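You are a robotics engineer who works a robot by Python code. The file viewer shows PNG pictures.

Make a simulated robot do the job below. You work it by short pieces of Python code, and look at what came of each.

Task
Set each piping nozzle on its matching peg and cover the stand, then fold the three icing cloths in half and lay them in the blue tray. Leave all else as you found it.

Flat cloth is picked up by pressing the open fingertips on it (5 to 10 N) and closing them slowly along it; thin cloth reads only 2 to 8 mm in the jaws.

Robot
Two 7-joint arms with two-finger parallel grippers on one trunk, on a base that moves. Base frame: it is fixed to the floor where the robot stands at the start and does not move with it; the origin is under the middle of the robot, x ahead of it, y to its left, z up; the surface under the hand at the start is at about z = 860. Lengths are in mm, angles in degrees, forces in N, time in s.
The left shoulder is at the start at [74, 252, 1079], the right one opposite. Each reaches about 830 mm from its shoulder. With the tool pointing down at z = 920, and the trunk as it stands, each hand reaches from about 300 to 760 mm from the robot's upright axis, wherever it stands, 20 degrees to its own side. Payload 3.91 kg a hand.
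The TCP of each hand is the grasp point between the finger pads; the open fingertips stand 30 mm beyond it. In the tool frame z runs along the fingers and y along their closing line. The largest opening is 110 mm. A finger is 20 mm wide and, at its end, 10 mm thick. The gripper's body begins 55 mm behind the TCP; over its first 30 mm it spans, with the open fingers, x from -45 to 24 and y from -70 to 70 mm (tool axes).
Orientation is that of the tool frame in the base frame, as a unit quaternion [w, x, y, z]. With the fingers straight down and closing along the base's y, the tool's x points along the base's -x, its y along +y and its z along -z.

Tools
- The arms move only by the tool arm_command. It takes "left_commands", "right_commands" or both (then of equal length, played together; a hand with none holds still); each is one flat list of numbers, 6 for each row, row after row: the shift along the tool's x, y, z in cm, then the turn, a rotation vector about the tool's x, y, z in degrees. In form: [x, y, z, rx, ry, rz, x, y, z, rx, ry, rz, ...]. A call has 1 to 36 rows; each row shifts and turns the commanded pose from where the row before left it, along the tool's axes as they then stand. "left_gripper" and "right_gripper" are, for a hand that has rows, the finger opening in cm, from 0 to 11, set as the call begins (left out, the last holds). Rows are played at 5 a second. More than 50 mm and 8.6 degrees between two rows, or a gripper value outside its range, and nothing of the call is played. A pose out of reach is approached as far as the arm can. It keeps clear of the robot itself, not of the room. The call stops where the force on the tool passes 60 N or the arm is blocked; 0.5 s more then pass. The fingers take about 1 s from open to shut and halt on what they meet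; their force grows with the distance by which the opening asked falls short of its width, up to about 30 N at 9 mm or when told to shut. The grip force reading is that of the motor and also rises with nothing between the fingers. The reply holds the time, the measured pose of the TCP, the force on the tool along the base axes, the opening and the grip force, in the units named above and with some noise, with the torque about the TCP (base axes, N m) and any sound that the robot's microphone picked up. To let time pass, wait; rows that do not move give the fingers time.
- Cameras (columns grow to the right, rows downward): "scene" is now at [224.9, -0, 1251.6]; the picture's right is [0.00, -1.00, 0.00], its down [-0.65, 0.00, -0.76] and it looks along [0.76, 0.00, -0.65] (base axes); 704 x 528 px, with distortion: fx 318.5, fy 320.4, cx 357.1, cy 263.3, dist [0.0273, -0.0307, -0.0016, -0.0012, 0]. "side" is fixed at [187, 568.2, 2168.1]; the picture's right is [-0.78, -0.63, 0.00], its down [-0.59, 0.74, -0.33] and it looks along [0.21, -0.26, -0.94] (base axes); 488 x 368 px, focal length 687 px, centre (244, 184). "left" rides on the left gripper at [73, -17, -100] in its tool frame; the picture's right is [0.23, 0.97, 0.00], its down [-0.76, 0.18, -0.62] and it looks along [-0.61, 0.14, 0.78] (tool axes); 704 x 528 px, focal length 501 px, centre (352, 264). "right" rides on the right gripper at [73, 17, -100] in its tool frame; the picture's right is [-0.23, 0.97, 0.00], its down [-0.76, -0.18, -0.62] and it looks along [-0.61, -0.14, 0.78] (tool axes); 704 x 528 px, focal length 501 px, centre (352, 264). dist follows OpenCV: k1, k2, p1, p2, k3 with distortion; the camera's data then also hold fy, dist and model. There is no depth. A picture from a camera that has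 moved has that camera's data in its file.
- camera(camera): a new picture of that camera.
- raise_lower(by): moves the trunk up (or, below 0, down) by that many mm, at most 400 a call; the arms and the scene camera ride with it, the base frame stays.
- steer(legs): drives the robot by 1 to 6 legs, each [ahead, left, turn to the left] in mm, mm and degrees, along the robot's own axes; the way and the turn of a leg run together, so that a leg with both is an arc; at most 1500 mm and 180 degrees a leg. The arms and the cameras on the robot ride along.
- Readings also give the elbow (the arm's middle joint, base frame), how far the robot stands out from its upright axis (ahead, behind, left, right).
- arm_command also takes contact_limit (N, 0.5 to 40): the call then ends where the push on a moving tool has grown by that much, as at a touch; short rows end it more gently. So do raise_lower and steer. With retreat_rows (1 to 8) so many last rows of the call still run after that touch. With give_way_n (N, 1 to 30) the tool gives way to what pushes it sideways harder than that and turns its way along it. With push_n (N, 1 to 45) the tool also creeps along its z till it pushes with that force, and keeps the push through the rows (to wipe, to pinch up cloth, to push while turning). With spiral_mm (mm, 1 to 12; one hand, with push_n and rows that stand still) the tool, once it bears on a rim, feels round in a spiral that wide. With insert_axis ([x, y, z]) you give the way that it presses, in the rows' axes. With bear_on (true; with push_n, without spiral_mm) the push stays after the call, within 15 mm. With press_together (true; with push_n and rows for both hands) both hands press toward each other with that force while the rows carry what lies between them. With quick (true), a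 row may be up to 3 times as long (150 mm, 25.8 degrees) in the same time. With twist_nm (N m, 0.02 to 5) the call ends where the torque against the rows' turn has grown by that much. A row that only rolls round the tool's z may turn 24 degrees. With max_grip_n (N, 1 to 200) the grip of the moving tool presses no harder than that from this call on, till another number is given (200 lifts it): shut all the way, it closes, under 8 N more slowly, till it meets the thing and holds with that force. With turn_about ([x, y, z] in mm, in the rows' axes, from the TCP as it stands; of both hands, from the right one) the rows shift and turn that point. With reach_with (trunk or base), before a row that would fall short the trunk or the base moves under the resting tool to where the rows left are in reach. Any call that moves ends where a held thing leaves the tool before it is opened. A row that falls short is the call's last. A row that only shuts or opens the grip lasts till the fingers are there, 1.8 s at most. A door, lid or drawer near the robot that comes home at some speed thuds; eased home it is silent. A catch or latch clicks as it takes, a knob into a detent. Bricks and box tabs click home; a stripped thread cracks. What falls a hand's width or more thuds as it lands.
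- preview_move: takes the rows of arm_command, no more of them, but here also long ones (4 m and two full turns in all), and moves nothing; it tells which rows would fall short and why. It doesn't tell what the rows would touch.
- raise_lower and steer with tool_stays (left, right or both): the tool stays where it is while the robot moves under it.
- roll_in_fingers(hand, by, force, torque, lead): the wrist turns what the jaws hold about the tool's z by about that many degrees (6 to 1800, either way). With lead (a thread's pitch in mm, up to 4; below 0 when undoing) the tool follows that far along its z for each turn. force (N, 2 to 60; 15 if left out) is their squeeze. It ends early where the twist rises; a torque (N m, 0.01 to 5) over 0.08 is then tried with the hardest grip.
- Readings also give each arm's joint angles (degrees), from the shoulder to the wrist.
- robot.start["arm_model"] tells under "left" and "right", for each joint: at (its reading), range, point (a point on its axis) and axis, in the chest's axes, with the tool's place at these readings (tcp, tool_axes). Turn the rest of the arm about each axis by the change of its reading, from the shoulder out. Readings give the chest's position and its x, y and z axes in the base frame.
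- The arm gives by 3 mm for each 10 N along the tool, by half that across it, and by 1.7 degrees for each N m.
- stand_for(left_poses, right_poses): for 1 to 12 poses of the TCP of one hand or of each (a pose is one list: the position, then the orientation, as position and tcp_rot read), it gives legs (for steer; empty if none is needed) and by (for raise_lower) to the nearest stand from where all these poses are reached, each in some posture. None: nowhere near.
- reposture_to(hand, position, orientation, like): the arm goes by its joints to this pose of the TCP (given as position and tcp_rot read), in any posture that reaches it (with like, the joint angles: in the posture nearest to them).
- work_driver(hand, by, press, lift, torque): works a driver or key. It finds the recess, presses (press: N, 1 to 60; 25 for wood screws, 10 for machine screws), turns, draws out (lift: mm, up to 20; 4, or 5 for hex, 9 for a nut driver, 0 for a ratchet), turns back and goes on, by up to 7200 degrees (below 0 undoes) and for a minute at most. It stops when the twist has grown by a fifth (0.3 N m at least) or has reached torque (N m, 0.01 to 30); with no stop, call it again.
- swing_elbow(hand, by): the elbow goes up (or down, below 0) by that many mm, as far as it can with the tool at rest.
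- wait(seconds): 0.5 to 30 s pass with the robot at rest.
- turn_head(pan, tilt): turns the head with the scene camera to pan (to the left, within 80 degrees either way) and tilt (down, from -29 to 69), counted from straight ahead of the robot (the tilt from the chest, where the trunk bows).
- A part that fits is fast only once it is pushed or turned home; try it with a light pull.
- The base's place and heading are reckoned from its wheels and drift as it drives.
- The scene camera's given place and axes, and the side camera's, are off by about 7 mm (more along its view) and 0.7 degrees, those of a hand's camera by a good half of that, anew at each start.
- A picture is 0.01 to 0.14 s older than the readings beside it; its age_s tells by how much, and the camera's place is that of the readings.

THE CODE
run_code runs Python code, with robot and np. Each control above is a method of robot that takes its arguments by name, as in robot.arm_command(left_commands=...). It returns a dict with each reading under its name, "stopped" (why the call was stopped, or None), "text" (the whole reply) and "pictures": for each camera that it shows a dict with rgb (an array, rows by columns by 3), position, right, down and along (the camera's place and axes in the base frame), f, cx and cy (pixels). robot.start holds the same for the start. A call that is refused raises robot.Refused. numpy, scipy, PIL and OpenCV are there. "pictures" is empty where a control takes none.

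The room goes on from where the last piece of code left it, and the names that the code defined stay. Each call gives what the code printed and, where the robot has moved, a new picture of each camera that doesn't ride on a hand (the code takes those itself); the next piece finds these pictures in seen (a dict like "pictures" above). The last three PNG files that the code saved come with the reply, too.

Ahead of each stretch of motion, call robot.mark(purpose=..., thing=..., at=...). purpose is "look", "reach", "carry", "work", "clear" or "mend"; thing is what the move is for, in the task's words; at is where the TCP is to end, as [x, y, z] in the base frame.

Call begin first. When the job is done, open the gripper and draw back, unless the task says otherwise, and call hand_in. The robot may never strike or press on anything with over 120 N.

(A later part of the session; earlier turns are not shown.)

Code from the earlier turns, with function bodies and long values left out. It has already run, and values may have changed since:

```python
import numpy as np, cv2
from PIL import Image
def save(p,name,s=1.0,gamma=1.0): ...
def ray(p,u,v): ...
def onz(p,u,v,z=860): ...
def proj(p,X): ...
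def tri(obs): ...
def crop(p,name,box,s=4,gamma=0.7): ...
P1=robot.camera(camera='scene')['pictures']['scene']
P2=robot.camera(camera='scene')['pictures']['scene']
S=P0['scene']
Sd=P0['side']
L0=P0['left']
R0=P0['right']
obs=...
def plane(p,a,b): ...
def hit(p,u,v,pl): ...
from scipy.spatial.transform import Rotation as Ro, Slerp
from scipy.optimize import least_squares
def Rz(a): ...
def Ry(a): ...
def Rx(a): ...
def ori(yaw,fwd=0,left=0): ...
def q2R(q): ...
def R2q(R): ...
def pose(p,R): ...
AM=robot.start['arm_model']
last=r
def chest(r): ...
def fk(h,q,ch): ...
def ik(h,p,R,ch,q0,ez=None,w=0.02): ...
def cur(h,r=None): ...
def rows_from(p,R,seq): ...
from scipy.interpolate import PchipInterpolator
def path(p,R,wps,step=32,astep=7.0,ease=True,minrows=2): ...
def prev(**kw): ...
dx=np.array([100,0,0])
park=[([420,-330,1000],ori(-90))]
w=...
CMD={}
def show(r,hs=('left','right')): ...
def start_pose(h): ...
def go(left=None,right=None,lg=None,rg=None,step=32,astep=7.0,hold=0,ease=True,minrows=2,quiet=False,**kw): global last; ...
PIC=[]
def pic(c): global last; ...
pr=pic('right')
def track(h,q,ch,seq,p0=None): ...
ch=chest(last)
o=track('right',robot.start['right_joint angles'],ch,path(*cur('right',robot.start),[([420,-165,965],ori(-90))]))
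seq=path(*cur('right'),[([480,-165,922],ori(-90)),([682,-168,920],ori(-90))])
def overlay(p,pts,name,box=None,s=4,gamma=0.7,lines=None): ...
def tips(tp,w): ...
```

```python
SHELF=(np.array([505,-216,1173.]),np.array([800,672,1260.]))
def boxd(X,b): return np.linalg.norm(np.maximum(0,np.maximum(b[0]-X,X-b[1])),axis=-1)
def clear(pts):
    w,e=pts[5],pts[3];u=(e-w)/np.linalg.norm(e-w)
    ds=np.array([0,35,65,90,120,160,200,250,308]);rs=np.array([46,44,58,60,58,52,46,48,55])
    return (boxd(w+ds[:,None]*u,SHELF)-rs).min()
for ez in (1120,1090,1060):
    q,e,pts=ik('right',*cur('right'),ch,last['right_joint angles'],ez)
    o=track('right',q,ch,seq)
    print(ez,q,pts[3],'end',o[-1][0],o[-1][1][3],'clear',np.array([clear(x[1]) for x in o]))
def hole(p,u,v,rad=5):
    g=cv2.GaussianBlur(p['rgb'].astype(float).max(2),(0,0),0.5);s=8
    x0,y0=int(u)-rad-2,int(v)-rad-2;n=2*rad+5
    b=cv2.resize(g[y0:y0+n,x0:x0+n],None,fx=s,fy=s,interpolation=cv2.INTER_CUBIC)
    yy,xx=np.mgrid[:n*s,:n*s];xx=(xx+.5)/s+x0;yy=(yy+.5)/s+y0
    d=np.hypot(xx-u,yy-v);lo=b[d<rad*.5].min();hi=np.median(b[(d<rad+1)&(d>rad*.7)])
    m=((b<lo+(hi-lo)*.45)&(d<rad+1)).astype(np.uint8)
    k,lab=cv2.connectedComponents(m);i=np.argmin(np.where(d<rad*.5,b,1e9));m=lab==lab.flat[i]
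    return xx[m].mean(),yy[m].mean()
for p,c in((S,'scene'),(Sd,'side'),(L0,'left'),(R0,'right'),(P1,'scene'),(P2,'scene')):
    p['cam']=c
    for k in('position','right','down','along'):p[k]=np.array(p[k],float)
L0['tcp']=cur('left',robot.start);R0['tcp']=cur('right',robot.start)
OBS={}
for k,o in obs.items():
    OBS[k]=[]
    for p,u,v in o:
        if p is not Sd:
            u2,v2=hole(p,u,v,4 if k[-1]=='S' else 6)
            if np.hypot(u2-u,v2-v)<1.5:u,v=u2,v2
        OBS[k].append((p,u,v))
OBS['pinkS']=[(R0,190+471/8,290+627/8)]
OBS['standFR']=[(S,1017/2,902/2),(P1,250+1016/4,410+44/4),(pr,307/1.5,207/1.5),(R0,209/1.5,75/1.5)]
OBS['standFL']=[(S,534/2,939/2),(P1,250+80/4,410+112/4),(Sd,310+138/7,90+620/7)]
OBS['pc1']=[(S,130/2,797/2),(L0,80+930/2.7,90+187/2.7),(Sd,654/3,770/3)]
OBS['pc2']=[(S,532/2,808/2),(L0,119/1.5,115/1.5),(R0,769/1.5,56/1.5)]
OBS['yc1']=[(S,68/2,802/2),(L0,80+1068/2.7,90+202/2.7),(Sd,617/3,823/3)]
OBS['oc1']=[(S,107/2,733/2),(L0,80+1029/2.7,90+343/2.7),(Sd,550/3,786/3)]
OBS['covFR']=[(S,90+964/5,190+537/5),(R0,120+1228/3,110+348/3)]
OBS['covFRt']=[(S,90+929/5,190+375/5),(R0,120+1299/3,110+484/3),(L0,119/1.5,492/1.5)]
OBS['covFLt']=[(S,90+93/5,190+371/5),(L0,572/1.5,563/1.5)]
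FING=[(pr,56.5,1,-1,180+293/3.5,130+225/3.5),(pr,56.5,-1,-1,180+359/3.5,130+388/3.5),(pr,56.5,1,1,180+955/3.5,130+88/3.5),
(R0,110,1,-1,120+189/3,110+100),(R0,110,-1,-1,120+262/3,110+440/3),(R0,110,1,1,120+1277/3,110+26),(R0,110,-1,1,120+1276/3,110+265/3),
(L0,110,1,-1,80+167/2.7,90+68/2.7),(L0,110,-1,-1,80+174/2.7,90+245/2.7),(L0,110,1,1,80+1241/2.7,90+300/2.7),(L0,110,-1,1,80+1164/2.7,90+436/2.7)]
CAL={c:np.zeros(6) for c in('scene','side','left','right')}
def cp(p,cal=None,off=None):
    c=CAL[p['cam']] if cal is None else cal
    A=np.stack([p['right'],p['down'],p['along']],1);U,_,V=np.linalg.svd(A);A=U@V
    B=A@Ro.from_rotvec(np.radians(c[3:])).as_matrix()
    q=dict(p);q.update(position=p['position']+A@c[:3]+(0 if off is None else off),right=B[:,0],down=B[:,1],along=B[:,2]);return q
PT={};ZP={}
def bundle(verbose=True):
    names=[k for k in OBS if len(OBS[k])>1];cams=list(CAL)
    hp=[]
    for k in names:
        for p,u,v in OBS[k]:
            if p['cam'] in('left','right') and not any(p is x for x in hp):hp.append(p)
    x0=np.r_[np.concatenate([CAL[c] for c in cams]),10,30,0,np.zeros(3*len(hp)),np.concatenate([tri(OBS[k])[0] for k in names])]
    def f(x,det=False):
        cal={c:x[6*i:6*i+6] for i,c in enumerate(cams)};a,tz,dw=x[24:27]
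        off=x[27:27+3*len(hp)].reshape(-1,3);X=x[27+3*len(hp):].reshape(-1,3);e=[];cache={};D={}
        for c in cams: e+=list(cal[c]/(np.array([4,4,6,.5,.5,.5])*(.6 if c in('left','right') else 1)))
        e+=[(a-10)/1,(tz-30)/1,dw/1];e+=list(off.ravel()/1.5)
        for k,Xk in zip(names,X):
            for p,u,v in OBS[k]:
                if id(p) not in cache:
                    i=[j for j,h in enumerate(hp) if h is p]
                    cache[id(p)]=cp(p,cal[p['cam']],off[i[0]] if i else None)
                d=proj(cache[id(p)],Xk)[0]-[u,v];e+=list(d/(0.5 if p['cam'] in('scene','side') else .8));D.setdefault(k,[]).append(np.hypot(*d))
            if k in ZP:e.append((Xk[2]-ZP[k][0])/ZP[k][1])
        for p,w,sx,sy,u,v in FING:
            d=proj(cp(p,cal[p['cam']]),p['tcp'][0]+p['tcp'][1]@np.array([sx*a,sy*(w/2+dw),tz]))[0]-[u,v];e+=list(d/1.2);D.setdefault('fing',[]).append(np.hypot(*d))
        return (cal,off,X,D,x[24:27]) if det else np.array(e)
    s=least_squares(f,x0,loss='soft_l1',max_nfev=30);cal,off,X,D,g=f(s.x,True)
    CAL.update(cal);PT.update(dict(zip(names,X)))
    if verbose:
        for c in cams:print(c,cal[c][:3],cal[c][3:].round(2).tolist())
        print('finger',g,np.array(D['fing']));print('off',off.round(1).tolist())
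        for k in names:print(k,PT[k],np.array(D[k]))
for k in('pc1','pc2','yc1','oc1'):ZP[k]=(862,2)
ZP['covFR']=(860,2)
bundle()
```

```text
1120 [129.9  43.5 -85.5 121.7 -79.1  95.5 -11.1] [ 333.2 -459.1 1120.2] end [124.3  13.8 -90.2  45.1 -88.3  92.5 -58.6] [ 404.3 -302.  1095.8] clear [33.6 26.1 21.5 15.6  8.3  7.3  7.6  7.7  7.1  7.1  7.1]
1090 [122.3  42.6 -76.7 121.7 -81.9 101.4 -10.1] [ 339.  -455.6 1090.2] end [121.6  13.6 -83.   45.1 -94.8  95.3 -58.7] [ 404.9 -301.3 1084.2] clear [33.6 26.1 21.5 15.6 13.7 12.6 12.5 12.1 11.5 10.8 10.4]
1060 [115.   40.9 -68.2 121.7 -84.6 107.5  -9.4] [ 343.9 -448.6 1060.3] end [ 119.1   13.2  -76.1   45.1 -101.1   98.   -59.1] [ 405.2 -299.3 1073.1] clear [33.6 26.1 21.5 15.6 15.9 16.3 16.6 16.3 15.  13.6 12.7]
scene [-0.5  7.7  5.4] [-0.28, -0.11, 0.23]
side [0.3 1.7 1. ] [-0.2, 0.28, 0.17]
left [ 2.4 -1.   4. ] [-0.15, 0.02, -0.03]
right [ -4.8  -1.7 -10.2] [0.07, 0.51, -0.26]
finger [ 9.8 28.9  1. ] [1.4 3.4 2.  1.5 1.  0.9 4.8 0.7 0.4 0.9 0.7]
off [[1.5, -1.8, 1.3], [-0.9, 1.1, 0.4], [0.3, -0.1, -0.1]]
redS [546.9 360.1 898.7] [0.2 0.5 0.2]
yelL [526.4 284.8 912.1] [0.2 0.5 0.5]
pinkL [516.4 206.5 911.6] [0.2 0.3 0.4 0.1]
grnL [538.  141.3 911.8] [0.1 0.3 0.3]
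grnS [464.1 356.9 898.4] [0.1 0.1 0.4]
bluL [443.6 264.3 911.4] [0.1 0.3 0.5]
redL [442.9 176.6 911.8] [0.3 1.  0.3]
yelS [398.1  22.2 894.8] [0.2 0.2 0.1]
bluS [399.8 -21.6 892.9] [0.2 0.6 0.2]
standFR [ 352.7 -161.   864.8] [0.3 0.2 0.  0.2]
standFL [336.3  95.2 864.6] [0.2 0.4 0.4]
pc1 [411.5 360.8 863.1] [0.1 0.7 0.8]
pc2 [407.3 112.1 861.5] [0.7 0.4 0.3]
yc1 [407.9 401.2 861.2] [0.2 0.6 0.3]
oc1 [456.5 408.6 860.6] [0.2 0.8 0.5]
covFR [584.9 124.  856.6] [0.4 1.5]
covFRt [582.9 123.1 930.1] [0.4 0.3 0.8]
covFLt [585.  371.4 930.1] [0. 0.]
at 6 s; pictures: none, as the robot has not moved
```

```python
S2=pic('scene')
crop(S2,'a.png',(420,40,680,260),5,0.5)
crop(S,'b.png',(480,40,680,260),5,0.5)
cS,cSd,cR0=cp(S),cp(Sd),cp(R0)
pl=plane(cSd,(60/3,1000/3),(950/3,10/3))
X=hit(cS,1250/2,183/2,pl);print(X,hit(cS,1215/2,217/2,(X,np.array([1.,0,0]))))
print(onz(cR0,190+471/8,290+627/8,897))
print('tray rim right',[onz(cR0,u/1.5,v/1.5,883) for u,v in [(292,285),(350,410),(424,562)]])
OBS['trayFR']=[(S,961/2,705/2),(R0,120+220/3,110+225/3)]
print(tri([(cp(p),u,v) for p,u,v in OBS.pop('trayFR')]))
```

```text
[ 499.2 -209.8 1179.8] [ 499.2 -201.7 1167.1]
[ 680.3 -190.5  897. ]
tray rim right [array([ 465.3, -162.4,  883. ]), array([ 559.4, -164.2,  883. ]), array([ 715. , -164.4,  883. ])]
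(array([ 453.2, -153.3,  897.8]), [np.float64(1.0828505637192751), np.float64(1.0828505637192167)])
at 6 s; pictures: a.png, b.png
```

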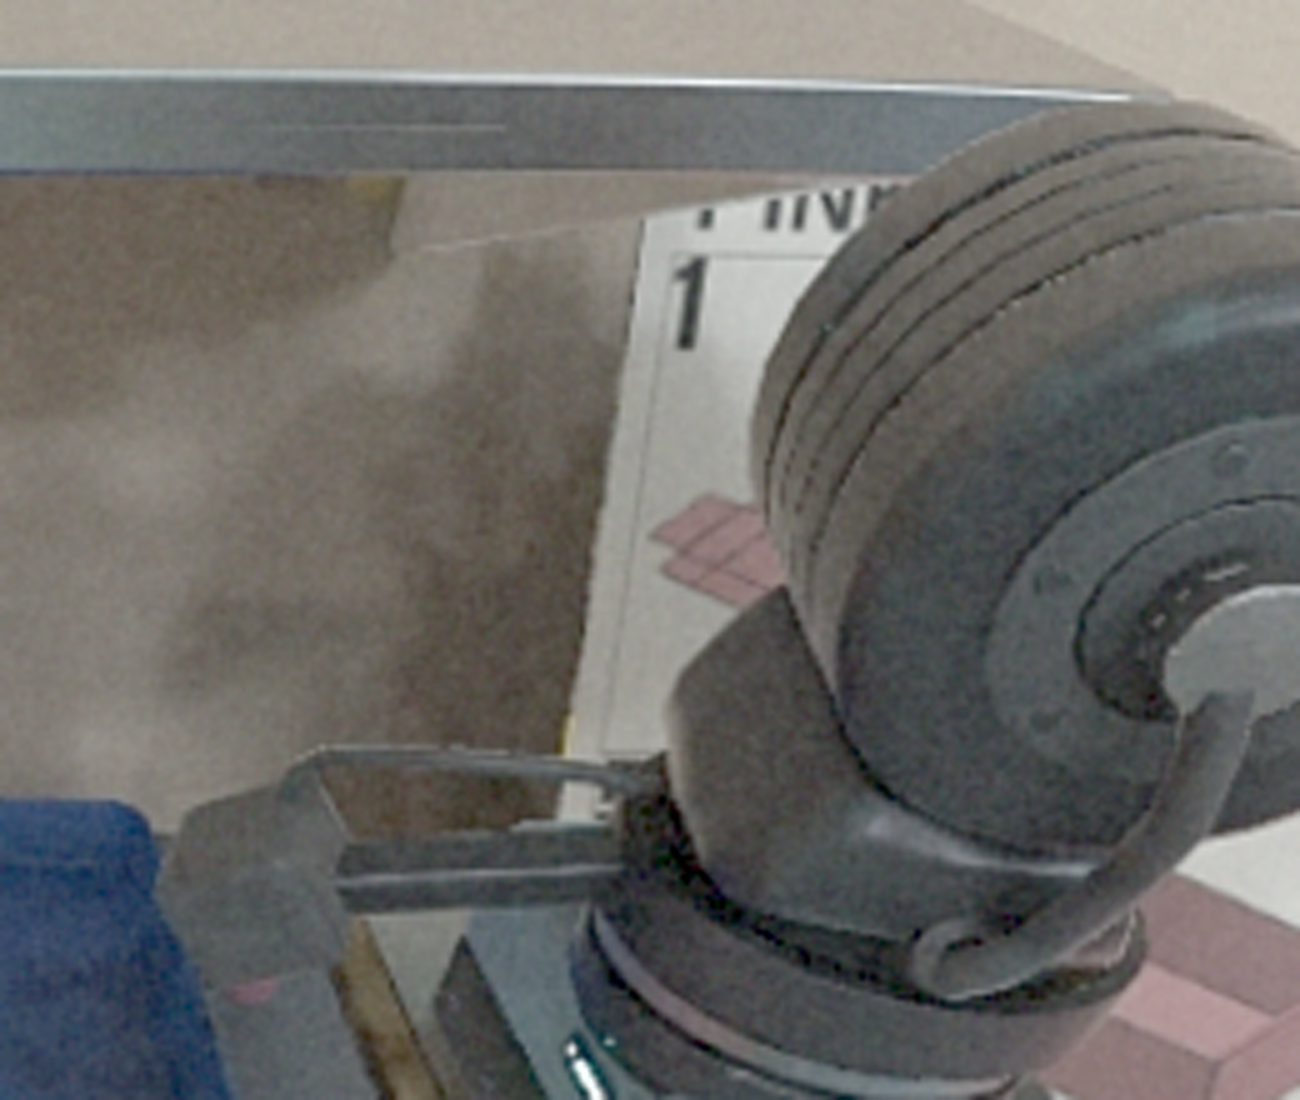

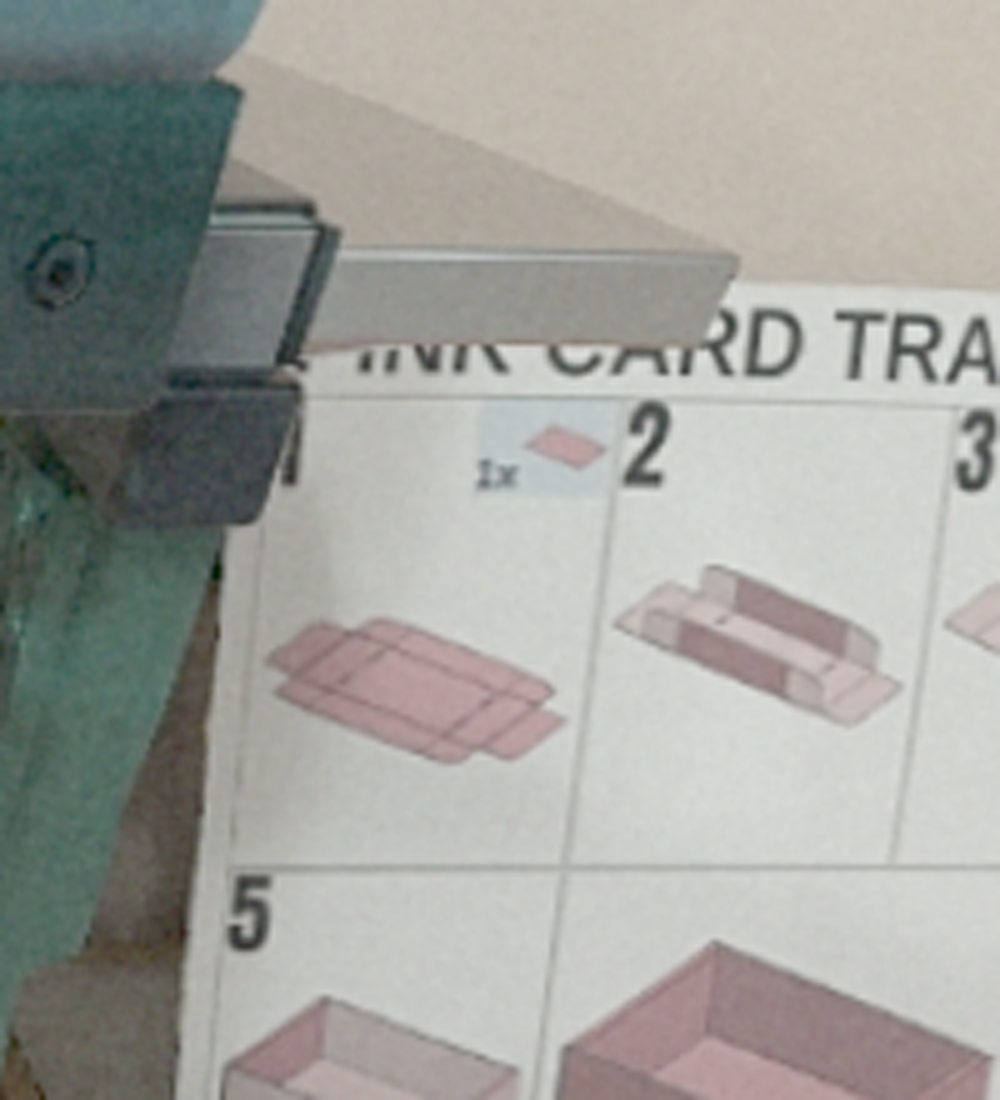

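```python
cS2=cp(S2)
wall=onz(cS,70/2,461/2),onz(cS,900/2,461/2),onz(cS2,312,207);print('wall',wall)
for xw in (770,785):
    B=hit(cS2,499,90.4,(np.array([xw,0,0]),np.array([1.,0,0])));print('bracket at wall',B)
    print([hit(cS2,420+u/5,40+v/5,(B,np.array([0,1.,0]))) for u,v in [(405,178),(645,220),(780,188),(900,175)]])
print('bracket front',hit(cS,480+450/5,40+343/5,(B,np.array([0,1.,0]))))
tp=cur('right',robot.start)
overlay(cS,tips(tp,112),'a.png',(220,220,500,300),5,0.5)
overlay(cp(S2),tips(pr['tcp'],58.5),'b.png',(440,260,600,380),7,0.5)
print('tray base front',onz(cS2,395,346.5,860),'rim',hit(cS2,395,333,(onz(cS2,395,346.5,860),np.array([1.,0,0]))))
crop(S2,'c.png',(290,180,510,360),6,0.5)
```

```text
wall (array([774. , 676.9, 860. ]), array([ 768.9, -191.2,  860. ]), array([766.8, 112.3, 860. ]))
bracket at wall [ 770.  -202.6 1077.1]
[array([ 778.5, -202.6, 1095.4]), array([ 625.2, -202.6, 1126.2]), array([ 577.5, -202.6, 1145.3]), array([ 542.1, -202.6, 1156.8])]
bracket at wall [ 785.  -208.2 1072.8]
[array([ 793.7, -208.2, 1091.6]), array([ 636.3, -208.2, 1123.1]), array([ 587.2, -208.2, 1142.8]), array([ 550.9, -208.2, 1154.7])]
bracket front [ 559.1 -208.2 1150.4]
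tray base front [448.2 -39.7 860. ] rim [448.2 -37.2 891.7]
at 6 s; pictures: a.png, b.png, c.png
```

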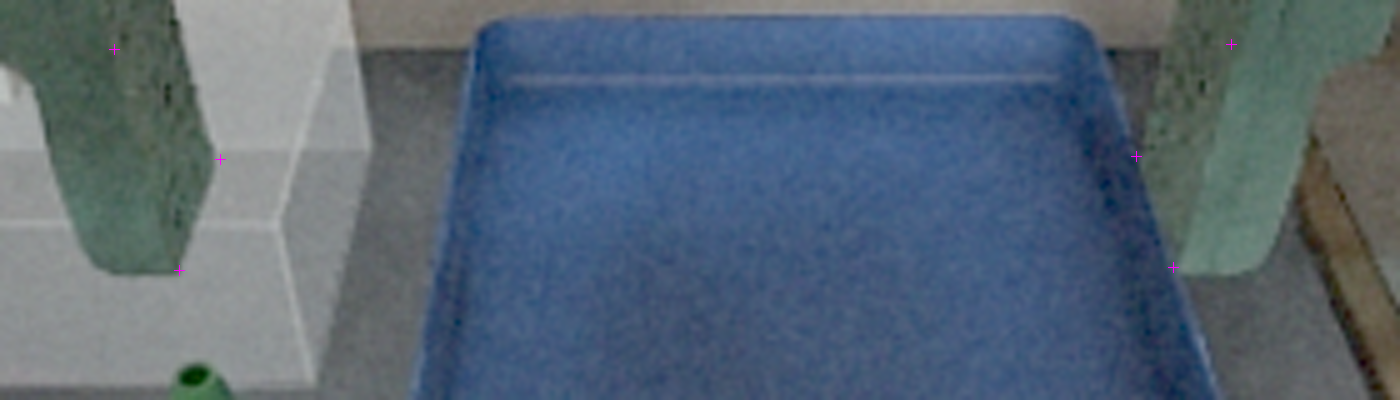

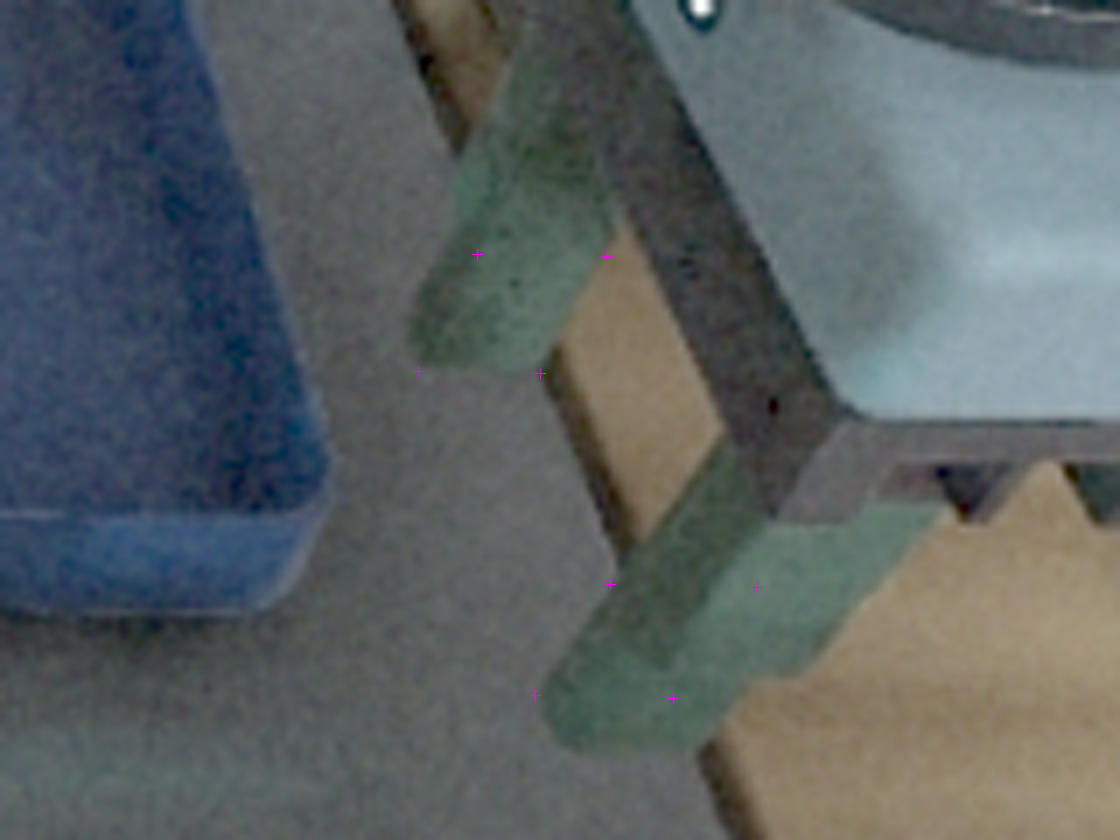

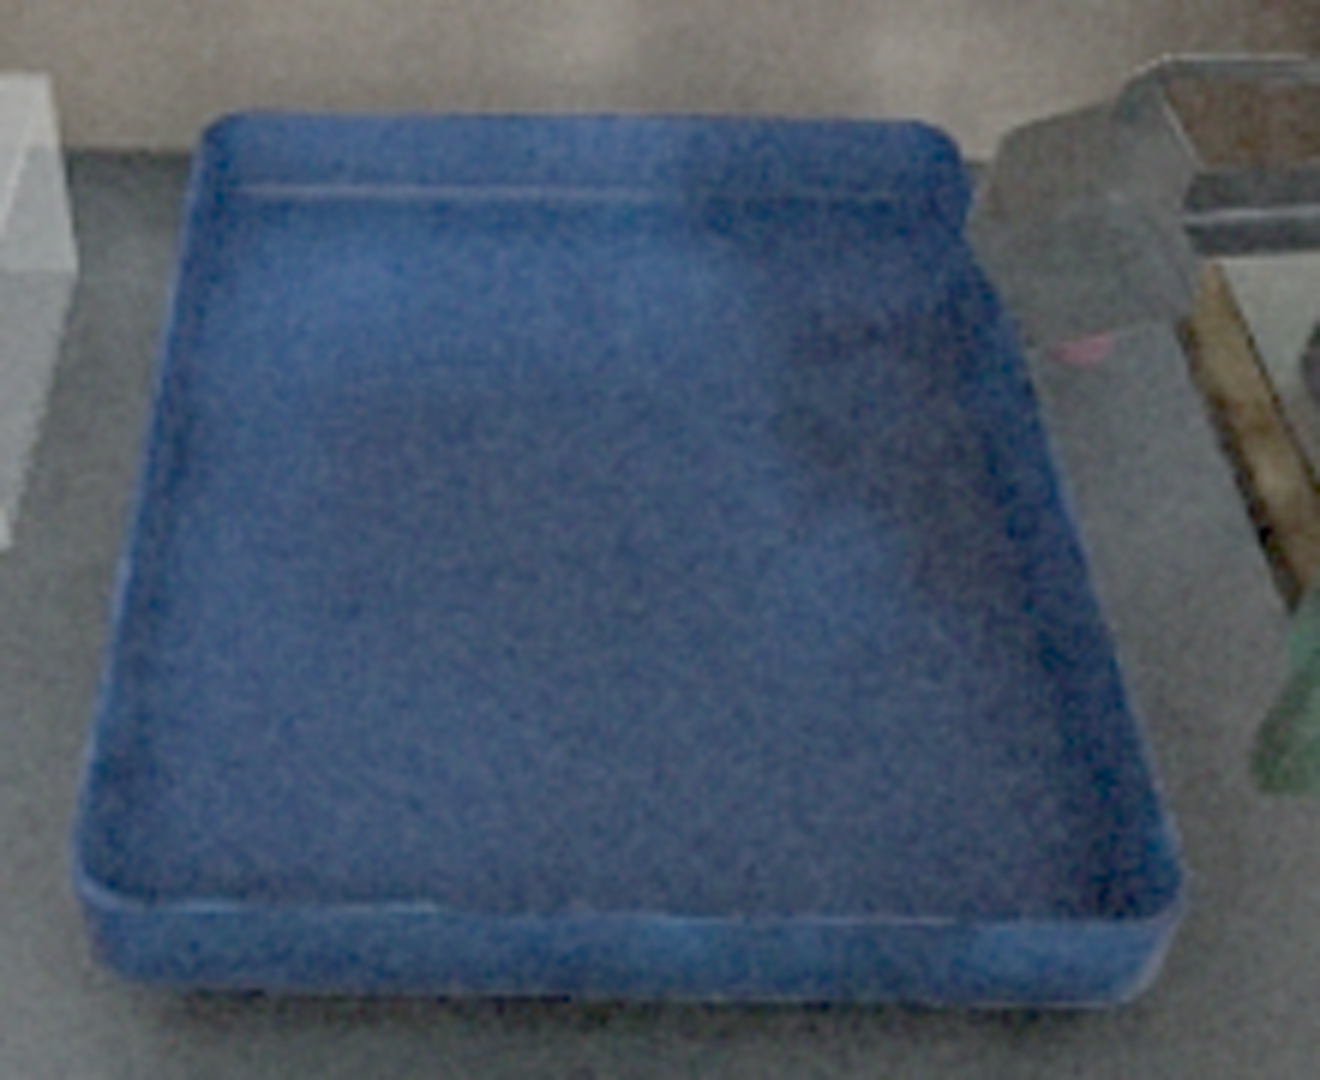

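```python
def wrist_cyl(h,q,ch,r=43,hl=35):
    p,R,pts=fk(h,q,ch);w=pts[5];u=w-pts[4];u/=np.linalg.norm(u);a=np.cross(u,R[:,2]);a/=np.linalg.norm(a);b=np.cross(a,u)
    t=np.linspace(0,2*np.pi,33)[:,None]
    return [w+s*hl*a+r*(np.cos(t)*u+np.sin(t)*b) for s in(-1,0,1)]
def fore(h,q,ch,prof=((65,57),(90,59),(120,57),(160,51),(200,44),(250,46),(308,55))):
    p,R,pts=fk(h,q,ch);w=pts[5];u=pts[4]-w;u/=np.linalg.norm(u);a=np.cross(u,R[:,2]);a/=np.linalg.norm(a);b=np.cross(a,u)
    t=np.linspace(0,2*np.pi,33)[:,None]
    return [w+d*u+r*(np.cos(t)*a+np.sin(t)*b) for d,r in prof]
overlay(cp(S2),[],'a.png',(500,30,704,260),5,0.5,lines=wrist_cyl('right',last['right_joint angles'],ch,40,33))
overlay(cp(Sd),[],'b.png',(220,130,360,368),5,0.8,lines=wrist_cyl('left',last['left_joint angles'],ch,40,33)+fore('left',last['left_joint angles'],ch))
SHELF=(np.array([498,-212,1166.]),np.array([800,672,1260.]))
BR=np.array([[x,y,z] for x in np.arange(505,775,5) for y in(-202,-210) for z in np.arange(1166-(x-505)*89/265,1167,6)])
from scipy.spatial import cKDTree
BT=cKDTree(np.vstack([BR,BR*[1,0,1]+[0,662,0]]))
def clear(h,q,ch):
    X=np.vstack(wrist_cyl(h,q,ch,41,34)+fore(h,q,ch))
    inside=(X[:,0]>SHELF[0][0])&(X[:,1]>SHELF[0][1])&(X[:,2]>SHELF[0][2])
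    return (-(X[inside,2].max()-SHELF[0][2]) if inside.any() else boxd(X,SHELF).min()),BT.query(X)[0].min()
def tipP(tip,R): return (np.array(tip,float)-30*R[:,2],R)
Ra,Rb=ori(-90,left=-30),ori(-90,left=-24)
W=[tipP([470,-160,906],Ra),tipP([680,-162,905],Ra),tipP([680,-192.5,868],Rb)]
seq=path(*cur('right'),W)
for ez in (1199,1140,1100,1070):
    q,e,pts=ik('right',*cur('right'),ch,last['right_joint angles'],ez)
    o=track('right',q,ch,seq)
    print(ez,pts[3],'end',o[-1][0],o[-1][1][3],'maxj6',max(x[0][5] for x in o).round(),'\n',np.array([clear('right',x[0],ch) for x in o]).T.round())
```

```text
1199 [ 313.8 -451.4 1199. ] end [ 129.9    2.2 -120.5   38.8  -80.9   91.8  -57. ] [ 406.5 -238.7 1113.9] maxj6 99.0 
 [[ 34.  29.  19.  10.   4.  -9. -24. -30. -28. -22.  -9.   0.   2.  11.
   15.]
 [ 47.  36.  28.  23.  24.  14.   2.   2.   4.   3.   7.  25.  17.   5.
    4.]]
1140 [ 328.9 -459.5 1140.1] end [ 126.     3.9 -107.5   38.8  -93.5   96.4  -56.8] [ 408.  -246.1 1097.3] maxj6 108.0 
 [[35. 27. 20. 14. 10.  4. -4. -8. -6. -3.  1.  6.  8. 20. 26.]
 [44. 34. 28. 24. 25. 18.  6.  1.  3.  2. 11. 28. 21. 10. 10.]]
1100 [ 337.2 -457.1 1100.2] end [ 123.6    4.5 -100.    38.8 -100.9   99.1  -57.1] [ 408.5 -248.6 1087. ] maxj6 115.0 
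 [[36. 29. 24. 18. 19. 12.  6.  4.  4.  5.  7.  9. 11. 25. 31.]
 [44. 36. 32. 31. 36. 28. 18. 10.  8. 11. 16. 31. 25. 15. 11.]]
1070 [ 342.4 -451.3 1070.2] end [ 123.6    4.5  -99.9   38.8 -100.9   99.1  -57.1] [ 408.5 -248.6 1087. ] maxj6 115.0 
 [[37. 32. 25. 18. 19. 12.  6.  4.  4.  5.  7.  9. 11. 25. 31.]
 [45. 38. 36. 36. 36. 28. 18. 10.  8. 11. 16. 31. 25. 15. 11.]]
at 6 s; pictures: a.png, b.png
```

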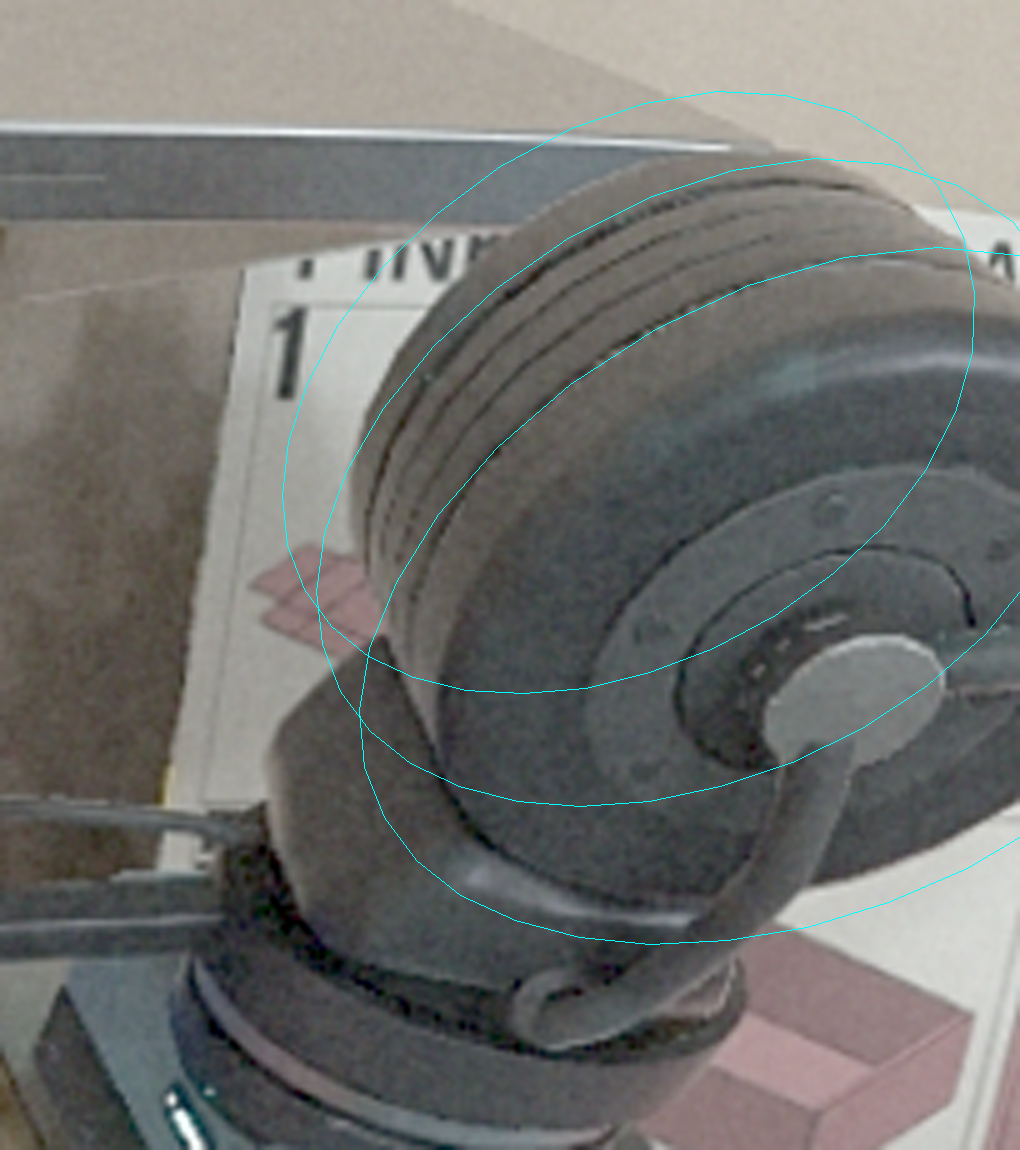

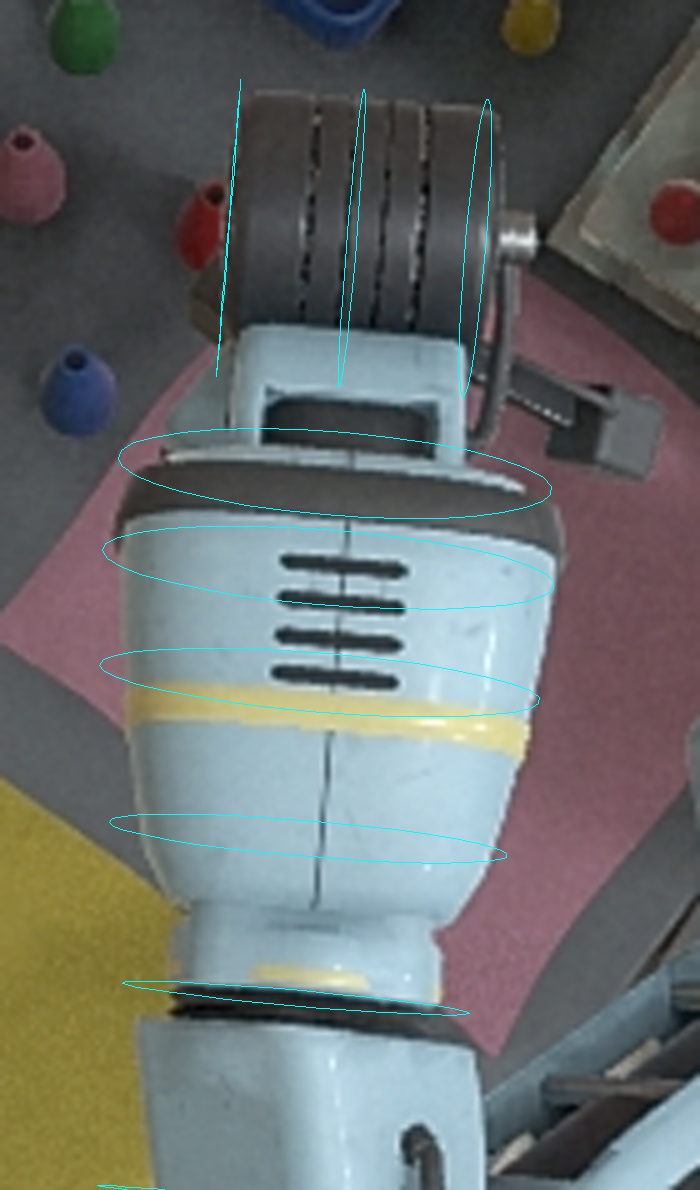

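```python
def low(p,R,w): return min((p+R@np.array([x,y,30]))[2] for x in(-10,10) for y in(-w/2-9,w/2+9))
def tipL(x,y,zl,R,w=42):
    p,_=tipP([x,y,zl],R);p[2]+=zl-low(p,R,w);return p,R
Rb=ori(-90,left=-24)
for fa,la in((35,-25),(45,-20),(45,-30),(30,-35)):
  Ra=ori(-90,fwd=fa,left=la)
  W=[tipL(560,-135,900,Ra),tipL(682,-150,900,ori(-90,fwd=20,left=-34)),tipL(681,-172,900,ori(-90,fwd=4,left=-33)),tipP([680,-192.5,868],Rb)]
  seq=path(*cur('right'),W)
  for ez in (1199,1120):
    q,e,pts=ik('right',*cur('right'),ch,last['right_joint angles'],ez)
    o=track('right',q,ch,seq)
    print(fa,la,ez,'end',o[-1][0],o[-1][1][3],'maxj6',max(x[0][5] for x in o).round(),'\n',np.array([[*clear('right',x[0],ch),low(*s,42)] for x,s in zip(o,seq)]).T.round().astype(int))
qg=o[-1][0]
seq=path(*tipP([680,-192.5,868],Rb),[tipP([655,-192.5,874],Rb),tipP([440,-192.5,876],Rb)])
o=track('right',qg,ch,seq);print('out',np.array([[*clear('right',x[0],ch),x[0][5]] for x in o]).T.round(),o[-1][1][3])
```

```text
35 -25 1199 end [ 129.2    2.6 -118.    38.8  -83.4   92.7  -56.9] [ 406.8 -240.4 1110.8] maxj6 96.0 
 [[ 38  39  38  36  32  29  27   4 -21 -26 -23 -19 -10  -1  10  18]
 [ 50  47  46  46  44  45  41  21   9   8   3   2   6   6   4   4]
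 [931 925 918 911 906 903 900 899 900 900 900 900 901 896 876 864]]
35 -25 1120 end [ 123.7    4.5 -100.3   38.8 -100.6   99.   -57.1] [ 408.5 -248.5 1087.4] maxj6 102.0 
 [[ 40  37  37  36  35  35  36  17   4   3   6   6   7  11  23  31]
 [ 47  44  44  44  43  45  45  28  13  14   9  11  15  17  13  11]
 [931 925 918 911 906 903 900 899 900 900 900 900 901 896 876 864]]
45 -20 1199 end [ 129.1    2.7 -117.5   38.8  -83.8   92.8  -56.9] [ 406.9 -240.7 1110.2] maxj6 96.0 
 [[ 42  48  52  54  53  52  51  48  18 -14 -26 -23 -18 -10  -1  11  18]
 [ 54  55  59  61  62  61  59  57  32   3   8   2   2   6   6   4   4]
 [932 926 919 914 909 905 902 900 899 899 899 900 900 901 896 876 864]]
45 -20 1120 end [ 123.5    4.5  -99.6   38.8 -101.3   99.2  -57.2] [ 408.5 -248.7 1086.5] maxj6 102.0 
 [[ 44  45  50  52  55  57  58  60  33  11   5   7   7   8  11  23  32]
 [ 51  52  57  59  62  63  64  66  43  19  12  11  12  15  17  14  11]
 [932 926 919 914 909 905 902 900 899 899 899 900 900 901 896 876 864]]
45 -30 1199 end [ 129.2    2.6 -117.8   38.8  -83.5   92.7  -56.9] [ 406.9 -240.5 1110.6] maxj6 96.0 
 [[ 42  48  52  54  54  53  52  49  44  15 -13 -24 -22 -18 -10  -1  11  18]
 [ 53  55  60  62  63  63  64  59  54  31  16   5   2   2   6   6   4   4]
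 [932 926 920 914 909 906 903 901 900 899 899 900 900 900 901 896 875 864]]
45 -30 1120 end [ 123.7    4.5 -100.2   38.8 -100.7   99.   -57.1] [ 408.5 -248.5 1087.3] maxj6 102.0 
 [[ 43  45  49  51  54  55  56  57  54  31  11   6   7   6   7  11  23  31]
 [ 50  52  56  59  61  62  63  63  59  38  20  14  10  12  15  16  13  11]
 [932 926 920 914 909 906 903 901 900 899 899 900 900 900 901 896 875 864]]
30 -35 1199 end [ 129.4    2.5 -118.5   38.8  -82.9   92.5  -56.9] [ 406.8 -240.1 1111.4] maxj6 96.0 
 [[ 37  36  34  30  25  22  19  13  -5 -22 -25 -22 -19 -10  -1  10  17]
 [ 49  44  42  43  43  42  41  42  26   8   3   2   2   6   5   3   4]
 [931 925 918 911 906 903 901 900 900 900 900 900 901 901 895 875 864]]
30 -35 1120 end [ 124.     4.4 -101.1   38.8  -99.8   98.7  -57.1] [ 408.4 -248.3 1088.6] maxj6 105.0 
 [[ 38  34  33  30  28  27  27  25  11   5   4   5   5   7  10  23  30]
 [ 45  41  40  40  41  39  39  37  26  15   9   9  10  14  16  13  11]
 [931 925 918 911 906 903 901 900 900 900 900 900 901 901 895 875 864]]
out [[ 26.  23.  21.  20.  20.  21.  24.  33.  42.  47.]
 [  6.   4.   6.  11.  17.  22.  29.  38.  47.  52.]
 [100. 101. 103. 104. 105. 106. 107. 107. 108. 108.]] [ 371.4 -402.3 1107.3]
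at 6 s; pictures: none, as the robot has not moved
```

```python
for lb in (-24,-27):
 Rb=ori(-90,left=lb)
 for fa,la,f2,l2,f3,l3 in((35,-25,25,-38,8,-38),(30,-20,25,-42,10,-42)):
  W=[tipL(560,-135,900,ori(-90,fwd=fa,left=la)),tipL(675,-150,899,ori(-90,fwd=f2,left=l2)),tipL(681,-174,899,ori(-90,fwd=f3,left=l3)),tipP([680,-192.5,868],Rb)]
  seq=path(*cur('right'),W)
  for ez in (1070,1040):
    q,e,pts=ik('right',*cur('right'),ch,last['right_joint angles'],ez)
    o=track('right',q,ch,seq)
    print(lb,fa,la,ez,pts[3],'end',o[-1][0],o[-1][1][3],'maxj6',max(x[0][5] for x in o).round(),'\n',np.array([[*clear('right',x[0],ch),low(*s,42)] for x,s in zip(o,seq)]).T.round().astype(int))
 qg=o[-1][0]
 seq=path(*tipP([680,-192.5,868],Rb),[tipP([655,-192.5,873],Rb),tipP([440,-192.5,876],Rb)])
 o=track('right',qg,ch,seq);print('out',np.array([[*clear('right',x[0],ch),x[0][5]] for x in o]).T.round(),o[-1][1][3])
```

```text
-24 35 -25 1070 [ 342.4 -451.3 1070.2] end [ 120.4    4.8  -90.1   38.8 -110.6  102.4  -58.1] [ 408.6 -249.8 1073.3] maxj6 109.0 
 [[ 41  39  40  41  42  43  46  33  23  23  26  24  22  21  25  32  37]
 [ 48  45  47  48  52  53  57  48  35  32  34  31  31  30  22  18  17]
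 [932 925 918 912 907 903 900 899 899 899 899 899 899 897 885 871 864]]
-24 35 -25 1040 [ 346.6 -441.8 1040.3] end [ 118.6    4.7  -84.6   38.8 -116.1  104.2  -58.9] [ 408.4 -249.4 1065.7] maxj6 114.0 
 [[ 41  42  43  44  46  48  52  40  30  30  32  29  26  25  28  35  40]
 [ 50  48  51  53  58  60  64  56  46  40  42  40  38  34  27  21  21]
 [932 925 918 912 907 903 900 899 899 899 899 899 899 897 885 871 864]]
-24 30 -20 1070 [ 342.4 -451.3 1070.2] end [ 120.3    4.8  -89.9   38.8 -110.8  102.5  -58.1] [ 408.6 -249.8 1073.1] maxj6 107.0 
 [[ 38  34  32  31  32  34  22  21  26  31  30  30  26  28  34  37]
 [ 46  40  40  39  43  44  39  31  36  38  37  39  31  24  18  17]
 [931 924 916 909 904 900 899 898 899 899 899 899 893 881 870 864]]
-24 30 -20 1040 [ 346.6 -441.8 1040.3] end [ 118.5    4.7  -84.3   38.8 -116.4  104.3  -58.9] [ 408.3 -249.4 1065.3] maxj6 113.0 
 [[ 38  37  36  36  36  39  24  27  32  38  35  34  29  32  37  40]
 [ 48  43  44  45  49  52  45  42  44  48  45  45  35  28  21  21]
 [931 924 916 909 904 900 899 898 899 899 899 899 893 881 870 864]]
out [[ 38.  38.  39.  40.  38.  36.  37.  43.  49.  53.]
 [ 19.  18.  22.  28.  31.  35.  40.  48.  56.  60.]
 [107. 110. 113. 115. 115. 115. 115. 115. 115. 115.]] [ 371.9 -403.9 1070.9]
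-27 35 -25 1070 [ 342.4 -451.3 1070.2] end [ 120.4    2.9  -91.6   36.8 -111.9  103.1  -58.5] [ 408.3 -238.7 1072.6] maxj6 109.0 
 [[ 41  39  40  41  42  43  45  36  25  23  25  24  23  23  26  35  40]
 [ 48  45  47  48  52  53  57  50  37  32  34  32  30  33  26  26  25]
 [932 925 918 913 908 904 901 899 899 899 899 899 899 899 887 872 863]]
-27 35 -25 1040 [ 346.6 -441.8 1040.3] end [ 118.7    2.9  -86.2   36.8 -117.5  104.8  -59.2] [ 408.1 -238.6 1065.5] maxj6 114.0 
 [[ 41  42  43  44  46  48  51  42  31  29  31  30  27  26  29  38  43]
 [ 50  48  51  52  57  60  63  57  48  41  41  41  39  38  31  28  28]
 [932 925 918 913 908 904 901 899 899 899 899 899 899 899 887 872 863]]
-27 30 -20 1070 [ 342.4 -451.3 1070.2] end [ 120.3    2.9  -91.4   36.8 -112.1  103.2  -58.5] [ 408.3 -238.7 1072.4] maxj6 107.0 
 [[ 38  34  32  31  32  33  24  20  25  31  30  29  27  30  37  40]
 [ 46  40  40  39  43  43  39  32  35  37  37  38  35  29  26  25]
 [931 924 916 910 905 901 899 898 899 899 899 899 895 883 870 863]]
-27 30 -20 1040 [ 346.6 -441.8 1040.3] end [ 118.6    2.9  -85.9   36.8 -117.7  104.8  -59.3] [ 408.1 -238.6 1065.2] maxj6 113.0 
 [[ 38  37  36  36  36  38  26  27  31  38  35  34  31  34  40  43]
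 [ 48  43  44  45  49  52  45  43  42  48  46  45  40  33  29  28]
 [931 924 916 910 905 901 899 898 899 899 899 899 895 883 870 863]]
out [[ 42.  41.  42.  41.  38.  36.  37.  43.  51.  55.]
 [ 25.  26.  30.  32.  35.  38.  43.  50.  57.  62.]
 [107. 111. 114. 115. 115. 115. 115. 115. 115. 115.]] [ 376.6 -394.5 1081.7]
at 6 s; pictures: none, as the robot has not moved
```

```python
robot.mark(purpose='reach',thing='small pink piping nozzle',at=[680,-180,895])
last=robot.swing_elbow(hand='right',by=-138);show(last,['right'])
ch=chest(last)
W=[tipL(560,-135,901,ori(-90,fwd=33,left=-23)),tipL(675,-150,900,ori(-90,fwd=25,left=-40))]
seq=path(*start_pose('right'),W);o=track('right',last['right_joint angles'],ch,seq)
cl=np.array([[*clear('right',x[0],ch),x[0][5]] for x in o]);print(cl.T.round())
if cl[:,:2].min()>18:
    go(right=W,rg=44,step=28)
    pr2=pic('right');save(pr2,'right.png',1.5,0.7)
```

```text
right [ 420.2 -165.4  965.3] z [0.003, -0.0, -1.0] F [0.0, -0.4, -0.4] w 56.5 g 0.1 el [342.9, -450.1, 1063.9] q [115.9, 41.2, -69.2, 121.8, -84.3, 106.7, -9.2]
t 7.2 stopped None [] chest [57.5, 0.2, 1088.8] base [2.8, -0.2, 0.1]
[[ 40.  38.  37.  37.  38.  39.  42.  30.  24.  26.  28.  29.]
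 [ 48.  44.  46.  45.  50.  50.  53.  47.  38.  36.  38.  37.]
 [107. 108. 109. 109. 109. 109. 107. 107. 107. 106. 105. 104.]]
right [ 662.3 -132.4  937.2] z [0.423, -0.58, -0.696] F [-0.5, 0.3, -0.4] w 44.5 g 0.0 el [404.9, -270.1, 1122.8] q [130.4, 8.0, -106.8, 70.6, -117.6, 98.4, -38.4]
t 10.1 stopped None ["right joints allow a turn about the tool's z of: [230.0, -130.0]"] chest [57.4, 0.2, 1088.6] base [2.8, -0.2, 0.1]
at 10 s; pictures: scene, side, right.png
```

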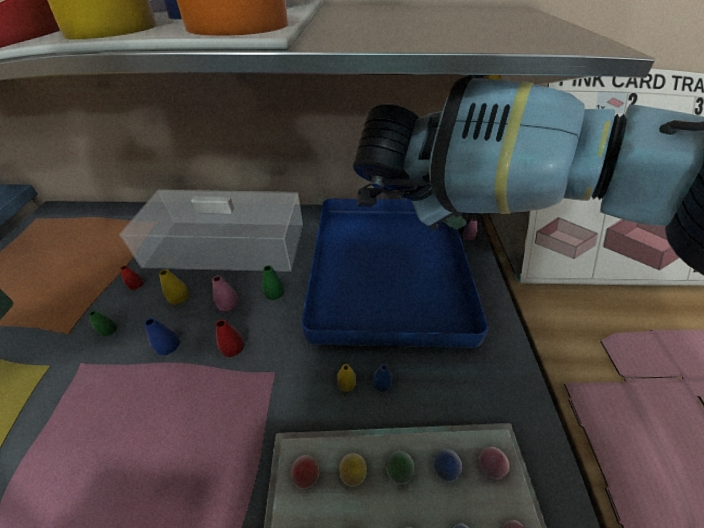

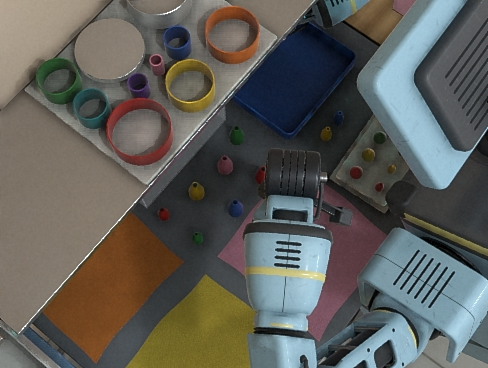

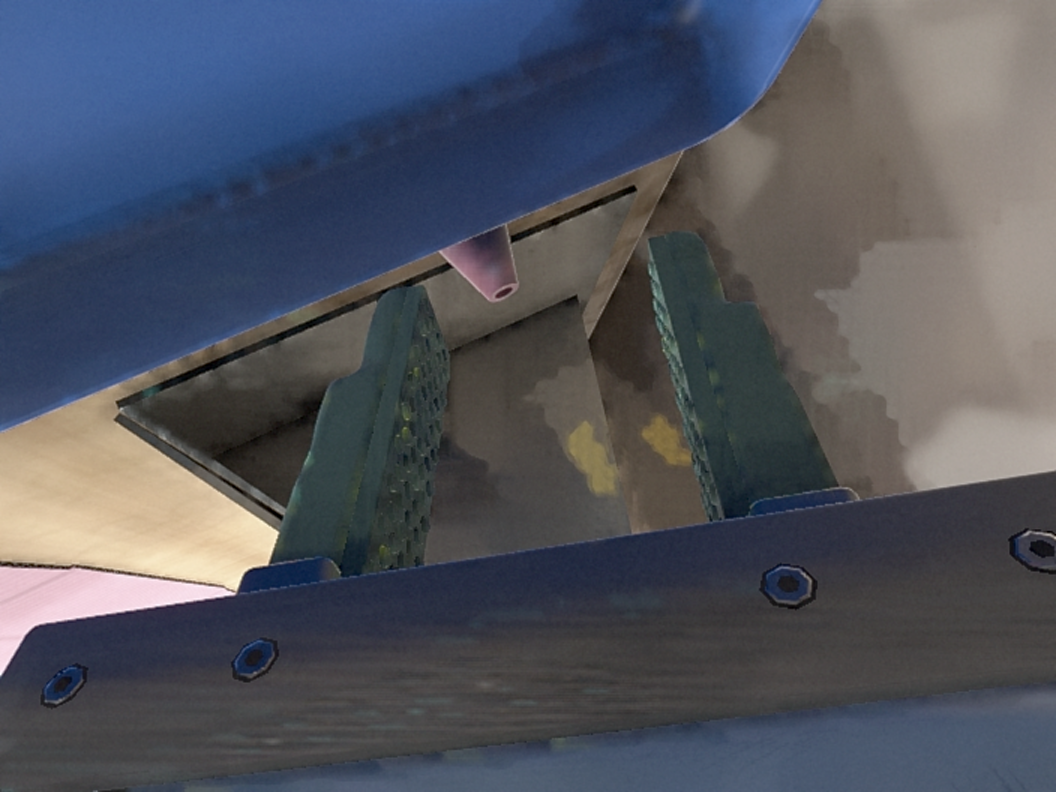

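```python
ch=chest(last);print('pred',o[-1][0],o[-1][1][3],'clear now',clear('right',last['right_joint angles'],ch))
S3=pic('scene')
u,v=hole(pr2,503/1.5,291/1.5,7);print(u*1.5,v*1.5)
OBS['pinkS']=[OBS['pinkS'][0],(pr2,u,v)]
FING+=[(S,110,1,1,220+178/5,220+273/5),(S,110,-1,1,220+214/5,220+152/5),(S,110,1,-1,220+1180/5,220+274/5)] if False else []
ZP['pinkS']=(897,1.5)
print(tri([(cp(p),u,v) for p,u,v in OBS['pinkS']]),onz(cp(pr2),u,v,897))
overlay(cp(S3),[[680.3,-190.5,897],[680.3,-190.5,860]],'a.png',(340,50,704,280),3.5,0.5,lines=wrist_cyl('right',last['right_joint angles'],ch,40,33)+fore('right',last['right_joint angles'],ch))
overlay(cp(pr2),np.vstack([tips(pr2['tcp'],46.5),[[680.3,-190.5,897]]]),'b.png',(220,120,520,300),4,0.5,lines=[np.array([[600,-160,892],[750,-160,892.]])])
```

```text
pred [ 124.7    9.1  -97.5   70.6 -126.6  103.8  -41.5] [ 407.5 -275.  1094.9] clear now (np.float64(15.222794706178775), np.float64(18.994804283583722))
504.1903007876154 292.78155554046714
(array([ 679.6, -190.3,  896.7]), [np.float64(0.6903749772778712), np.float64(0.6903749772777499)]) [ 678.6 -188.   897. ]
at 10 s; pictures: a.png, b.png
```

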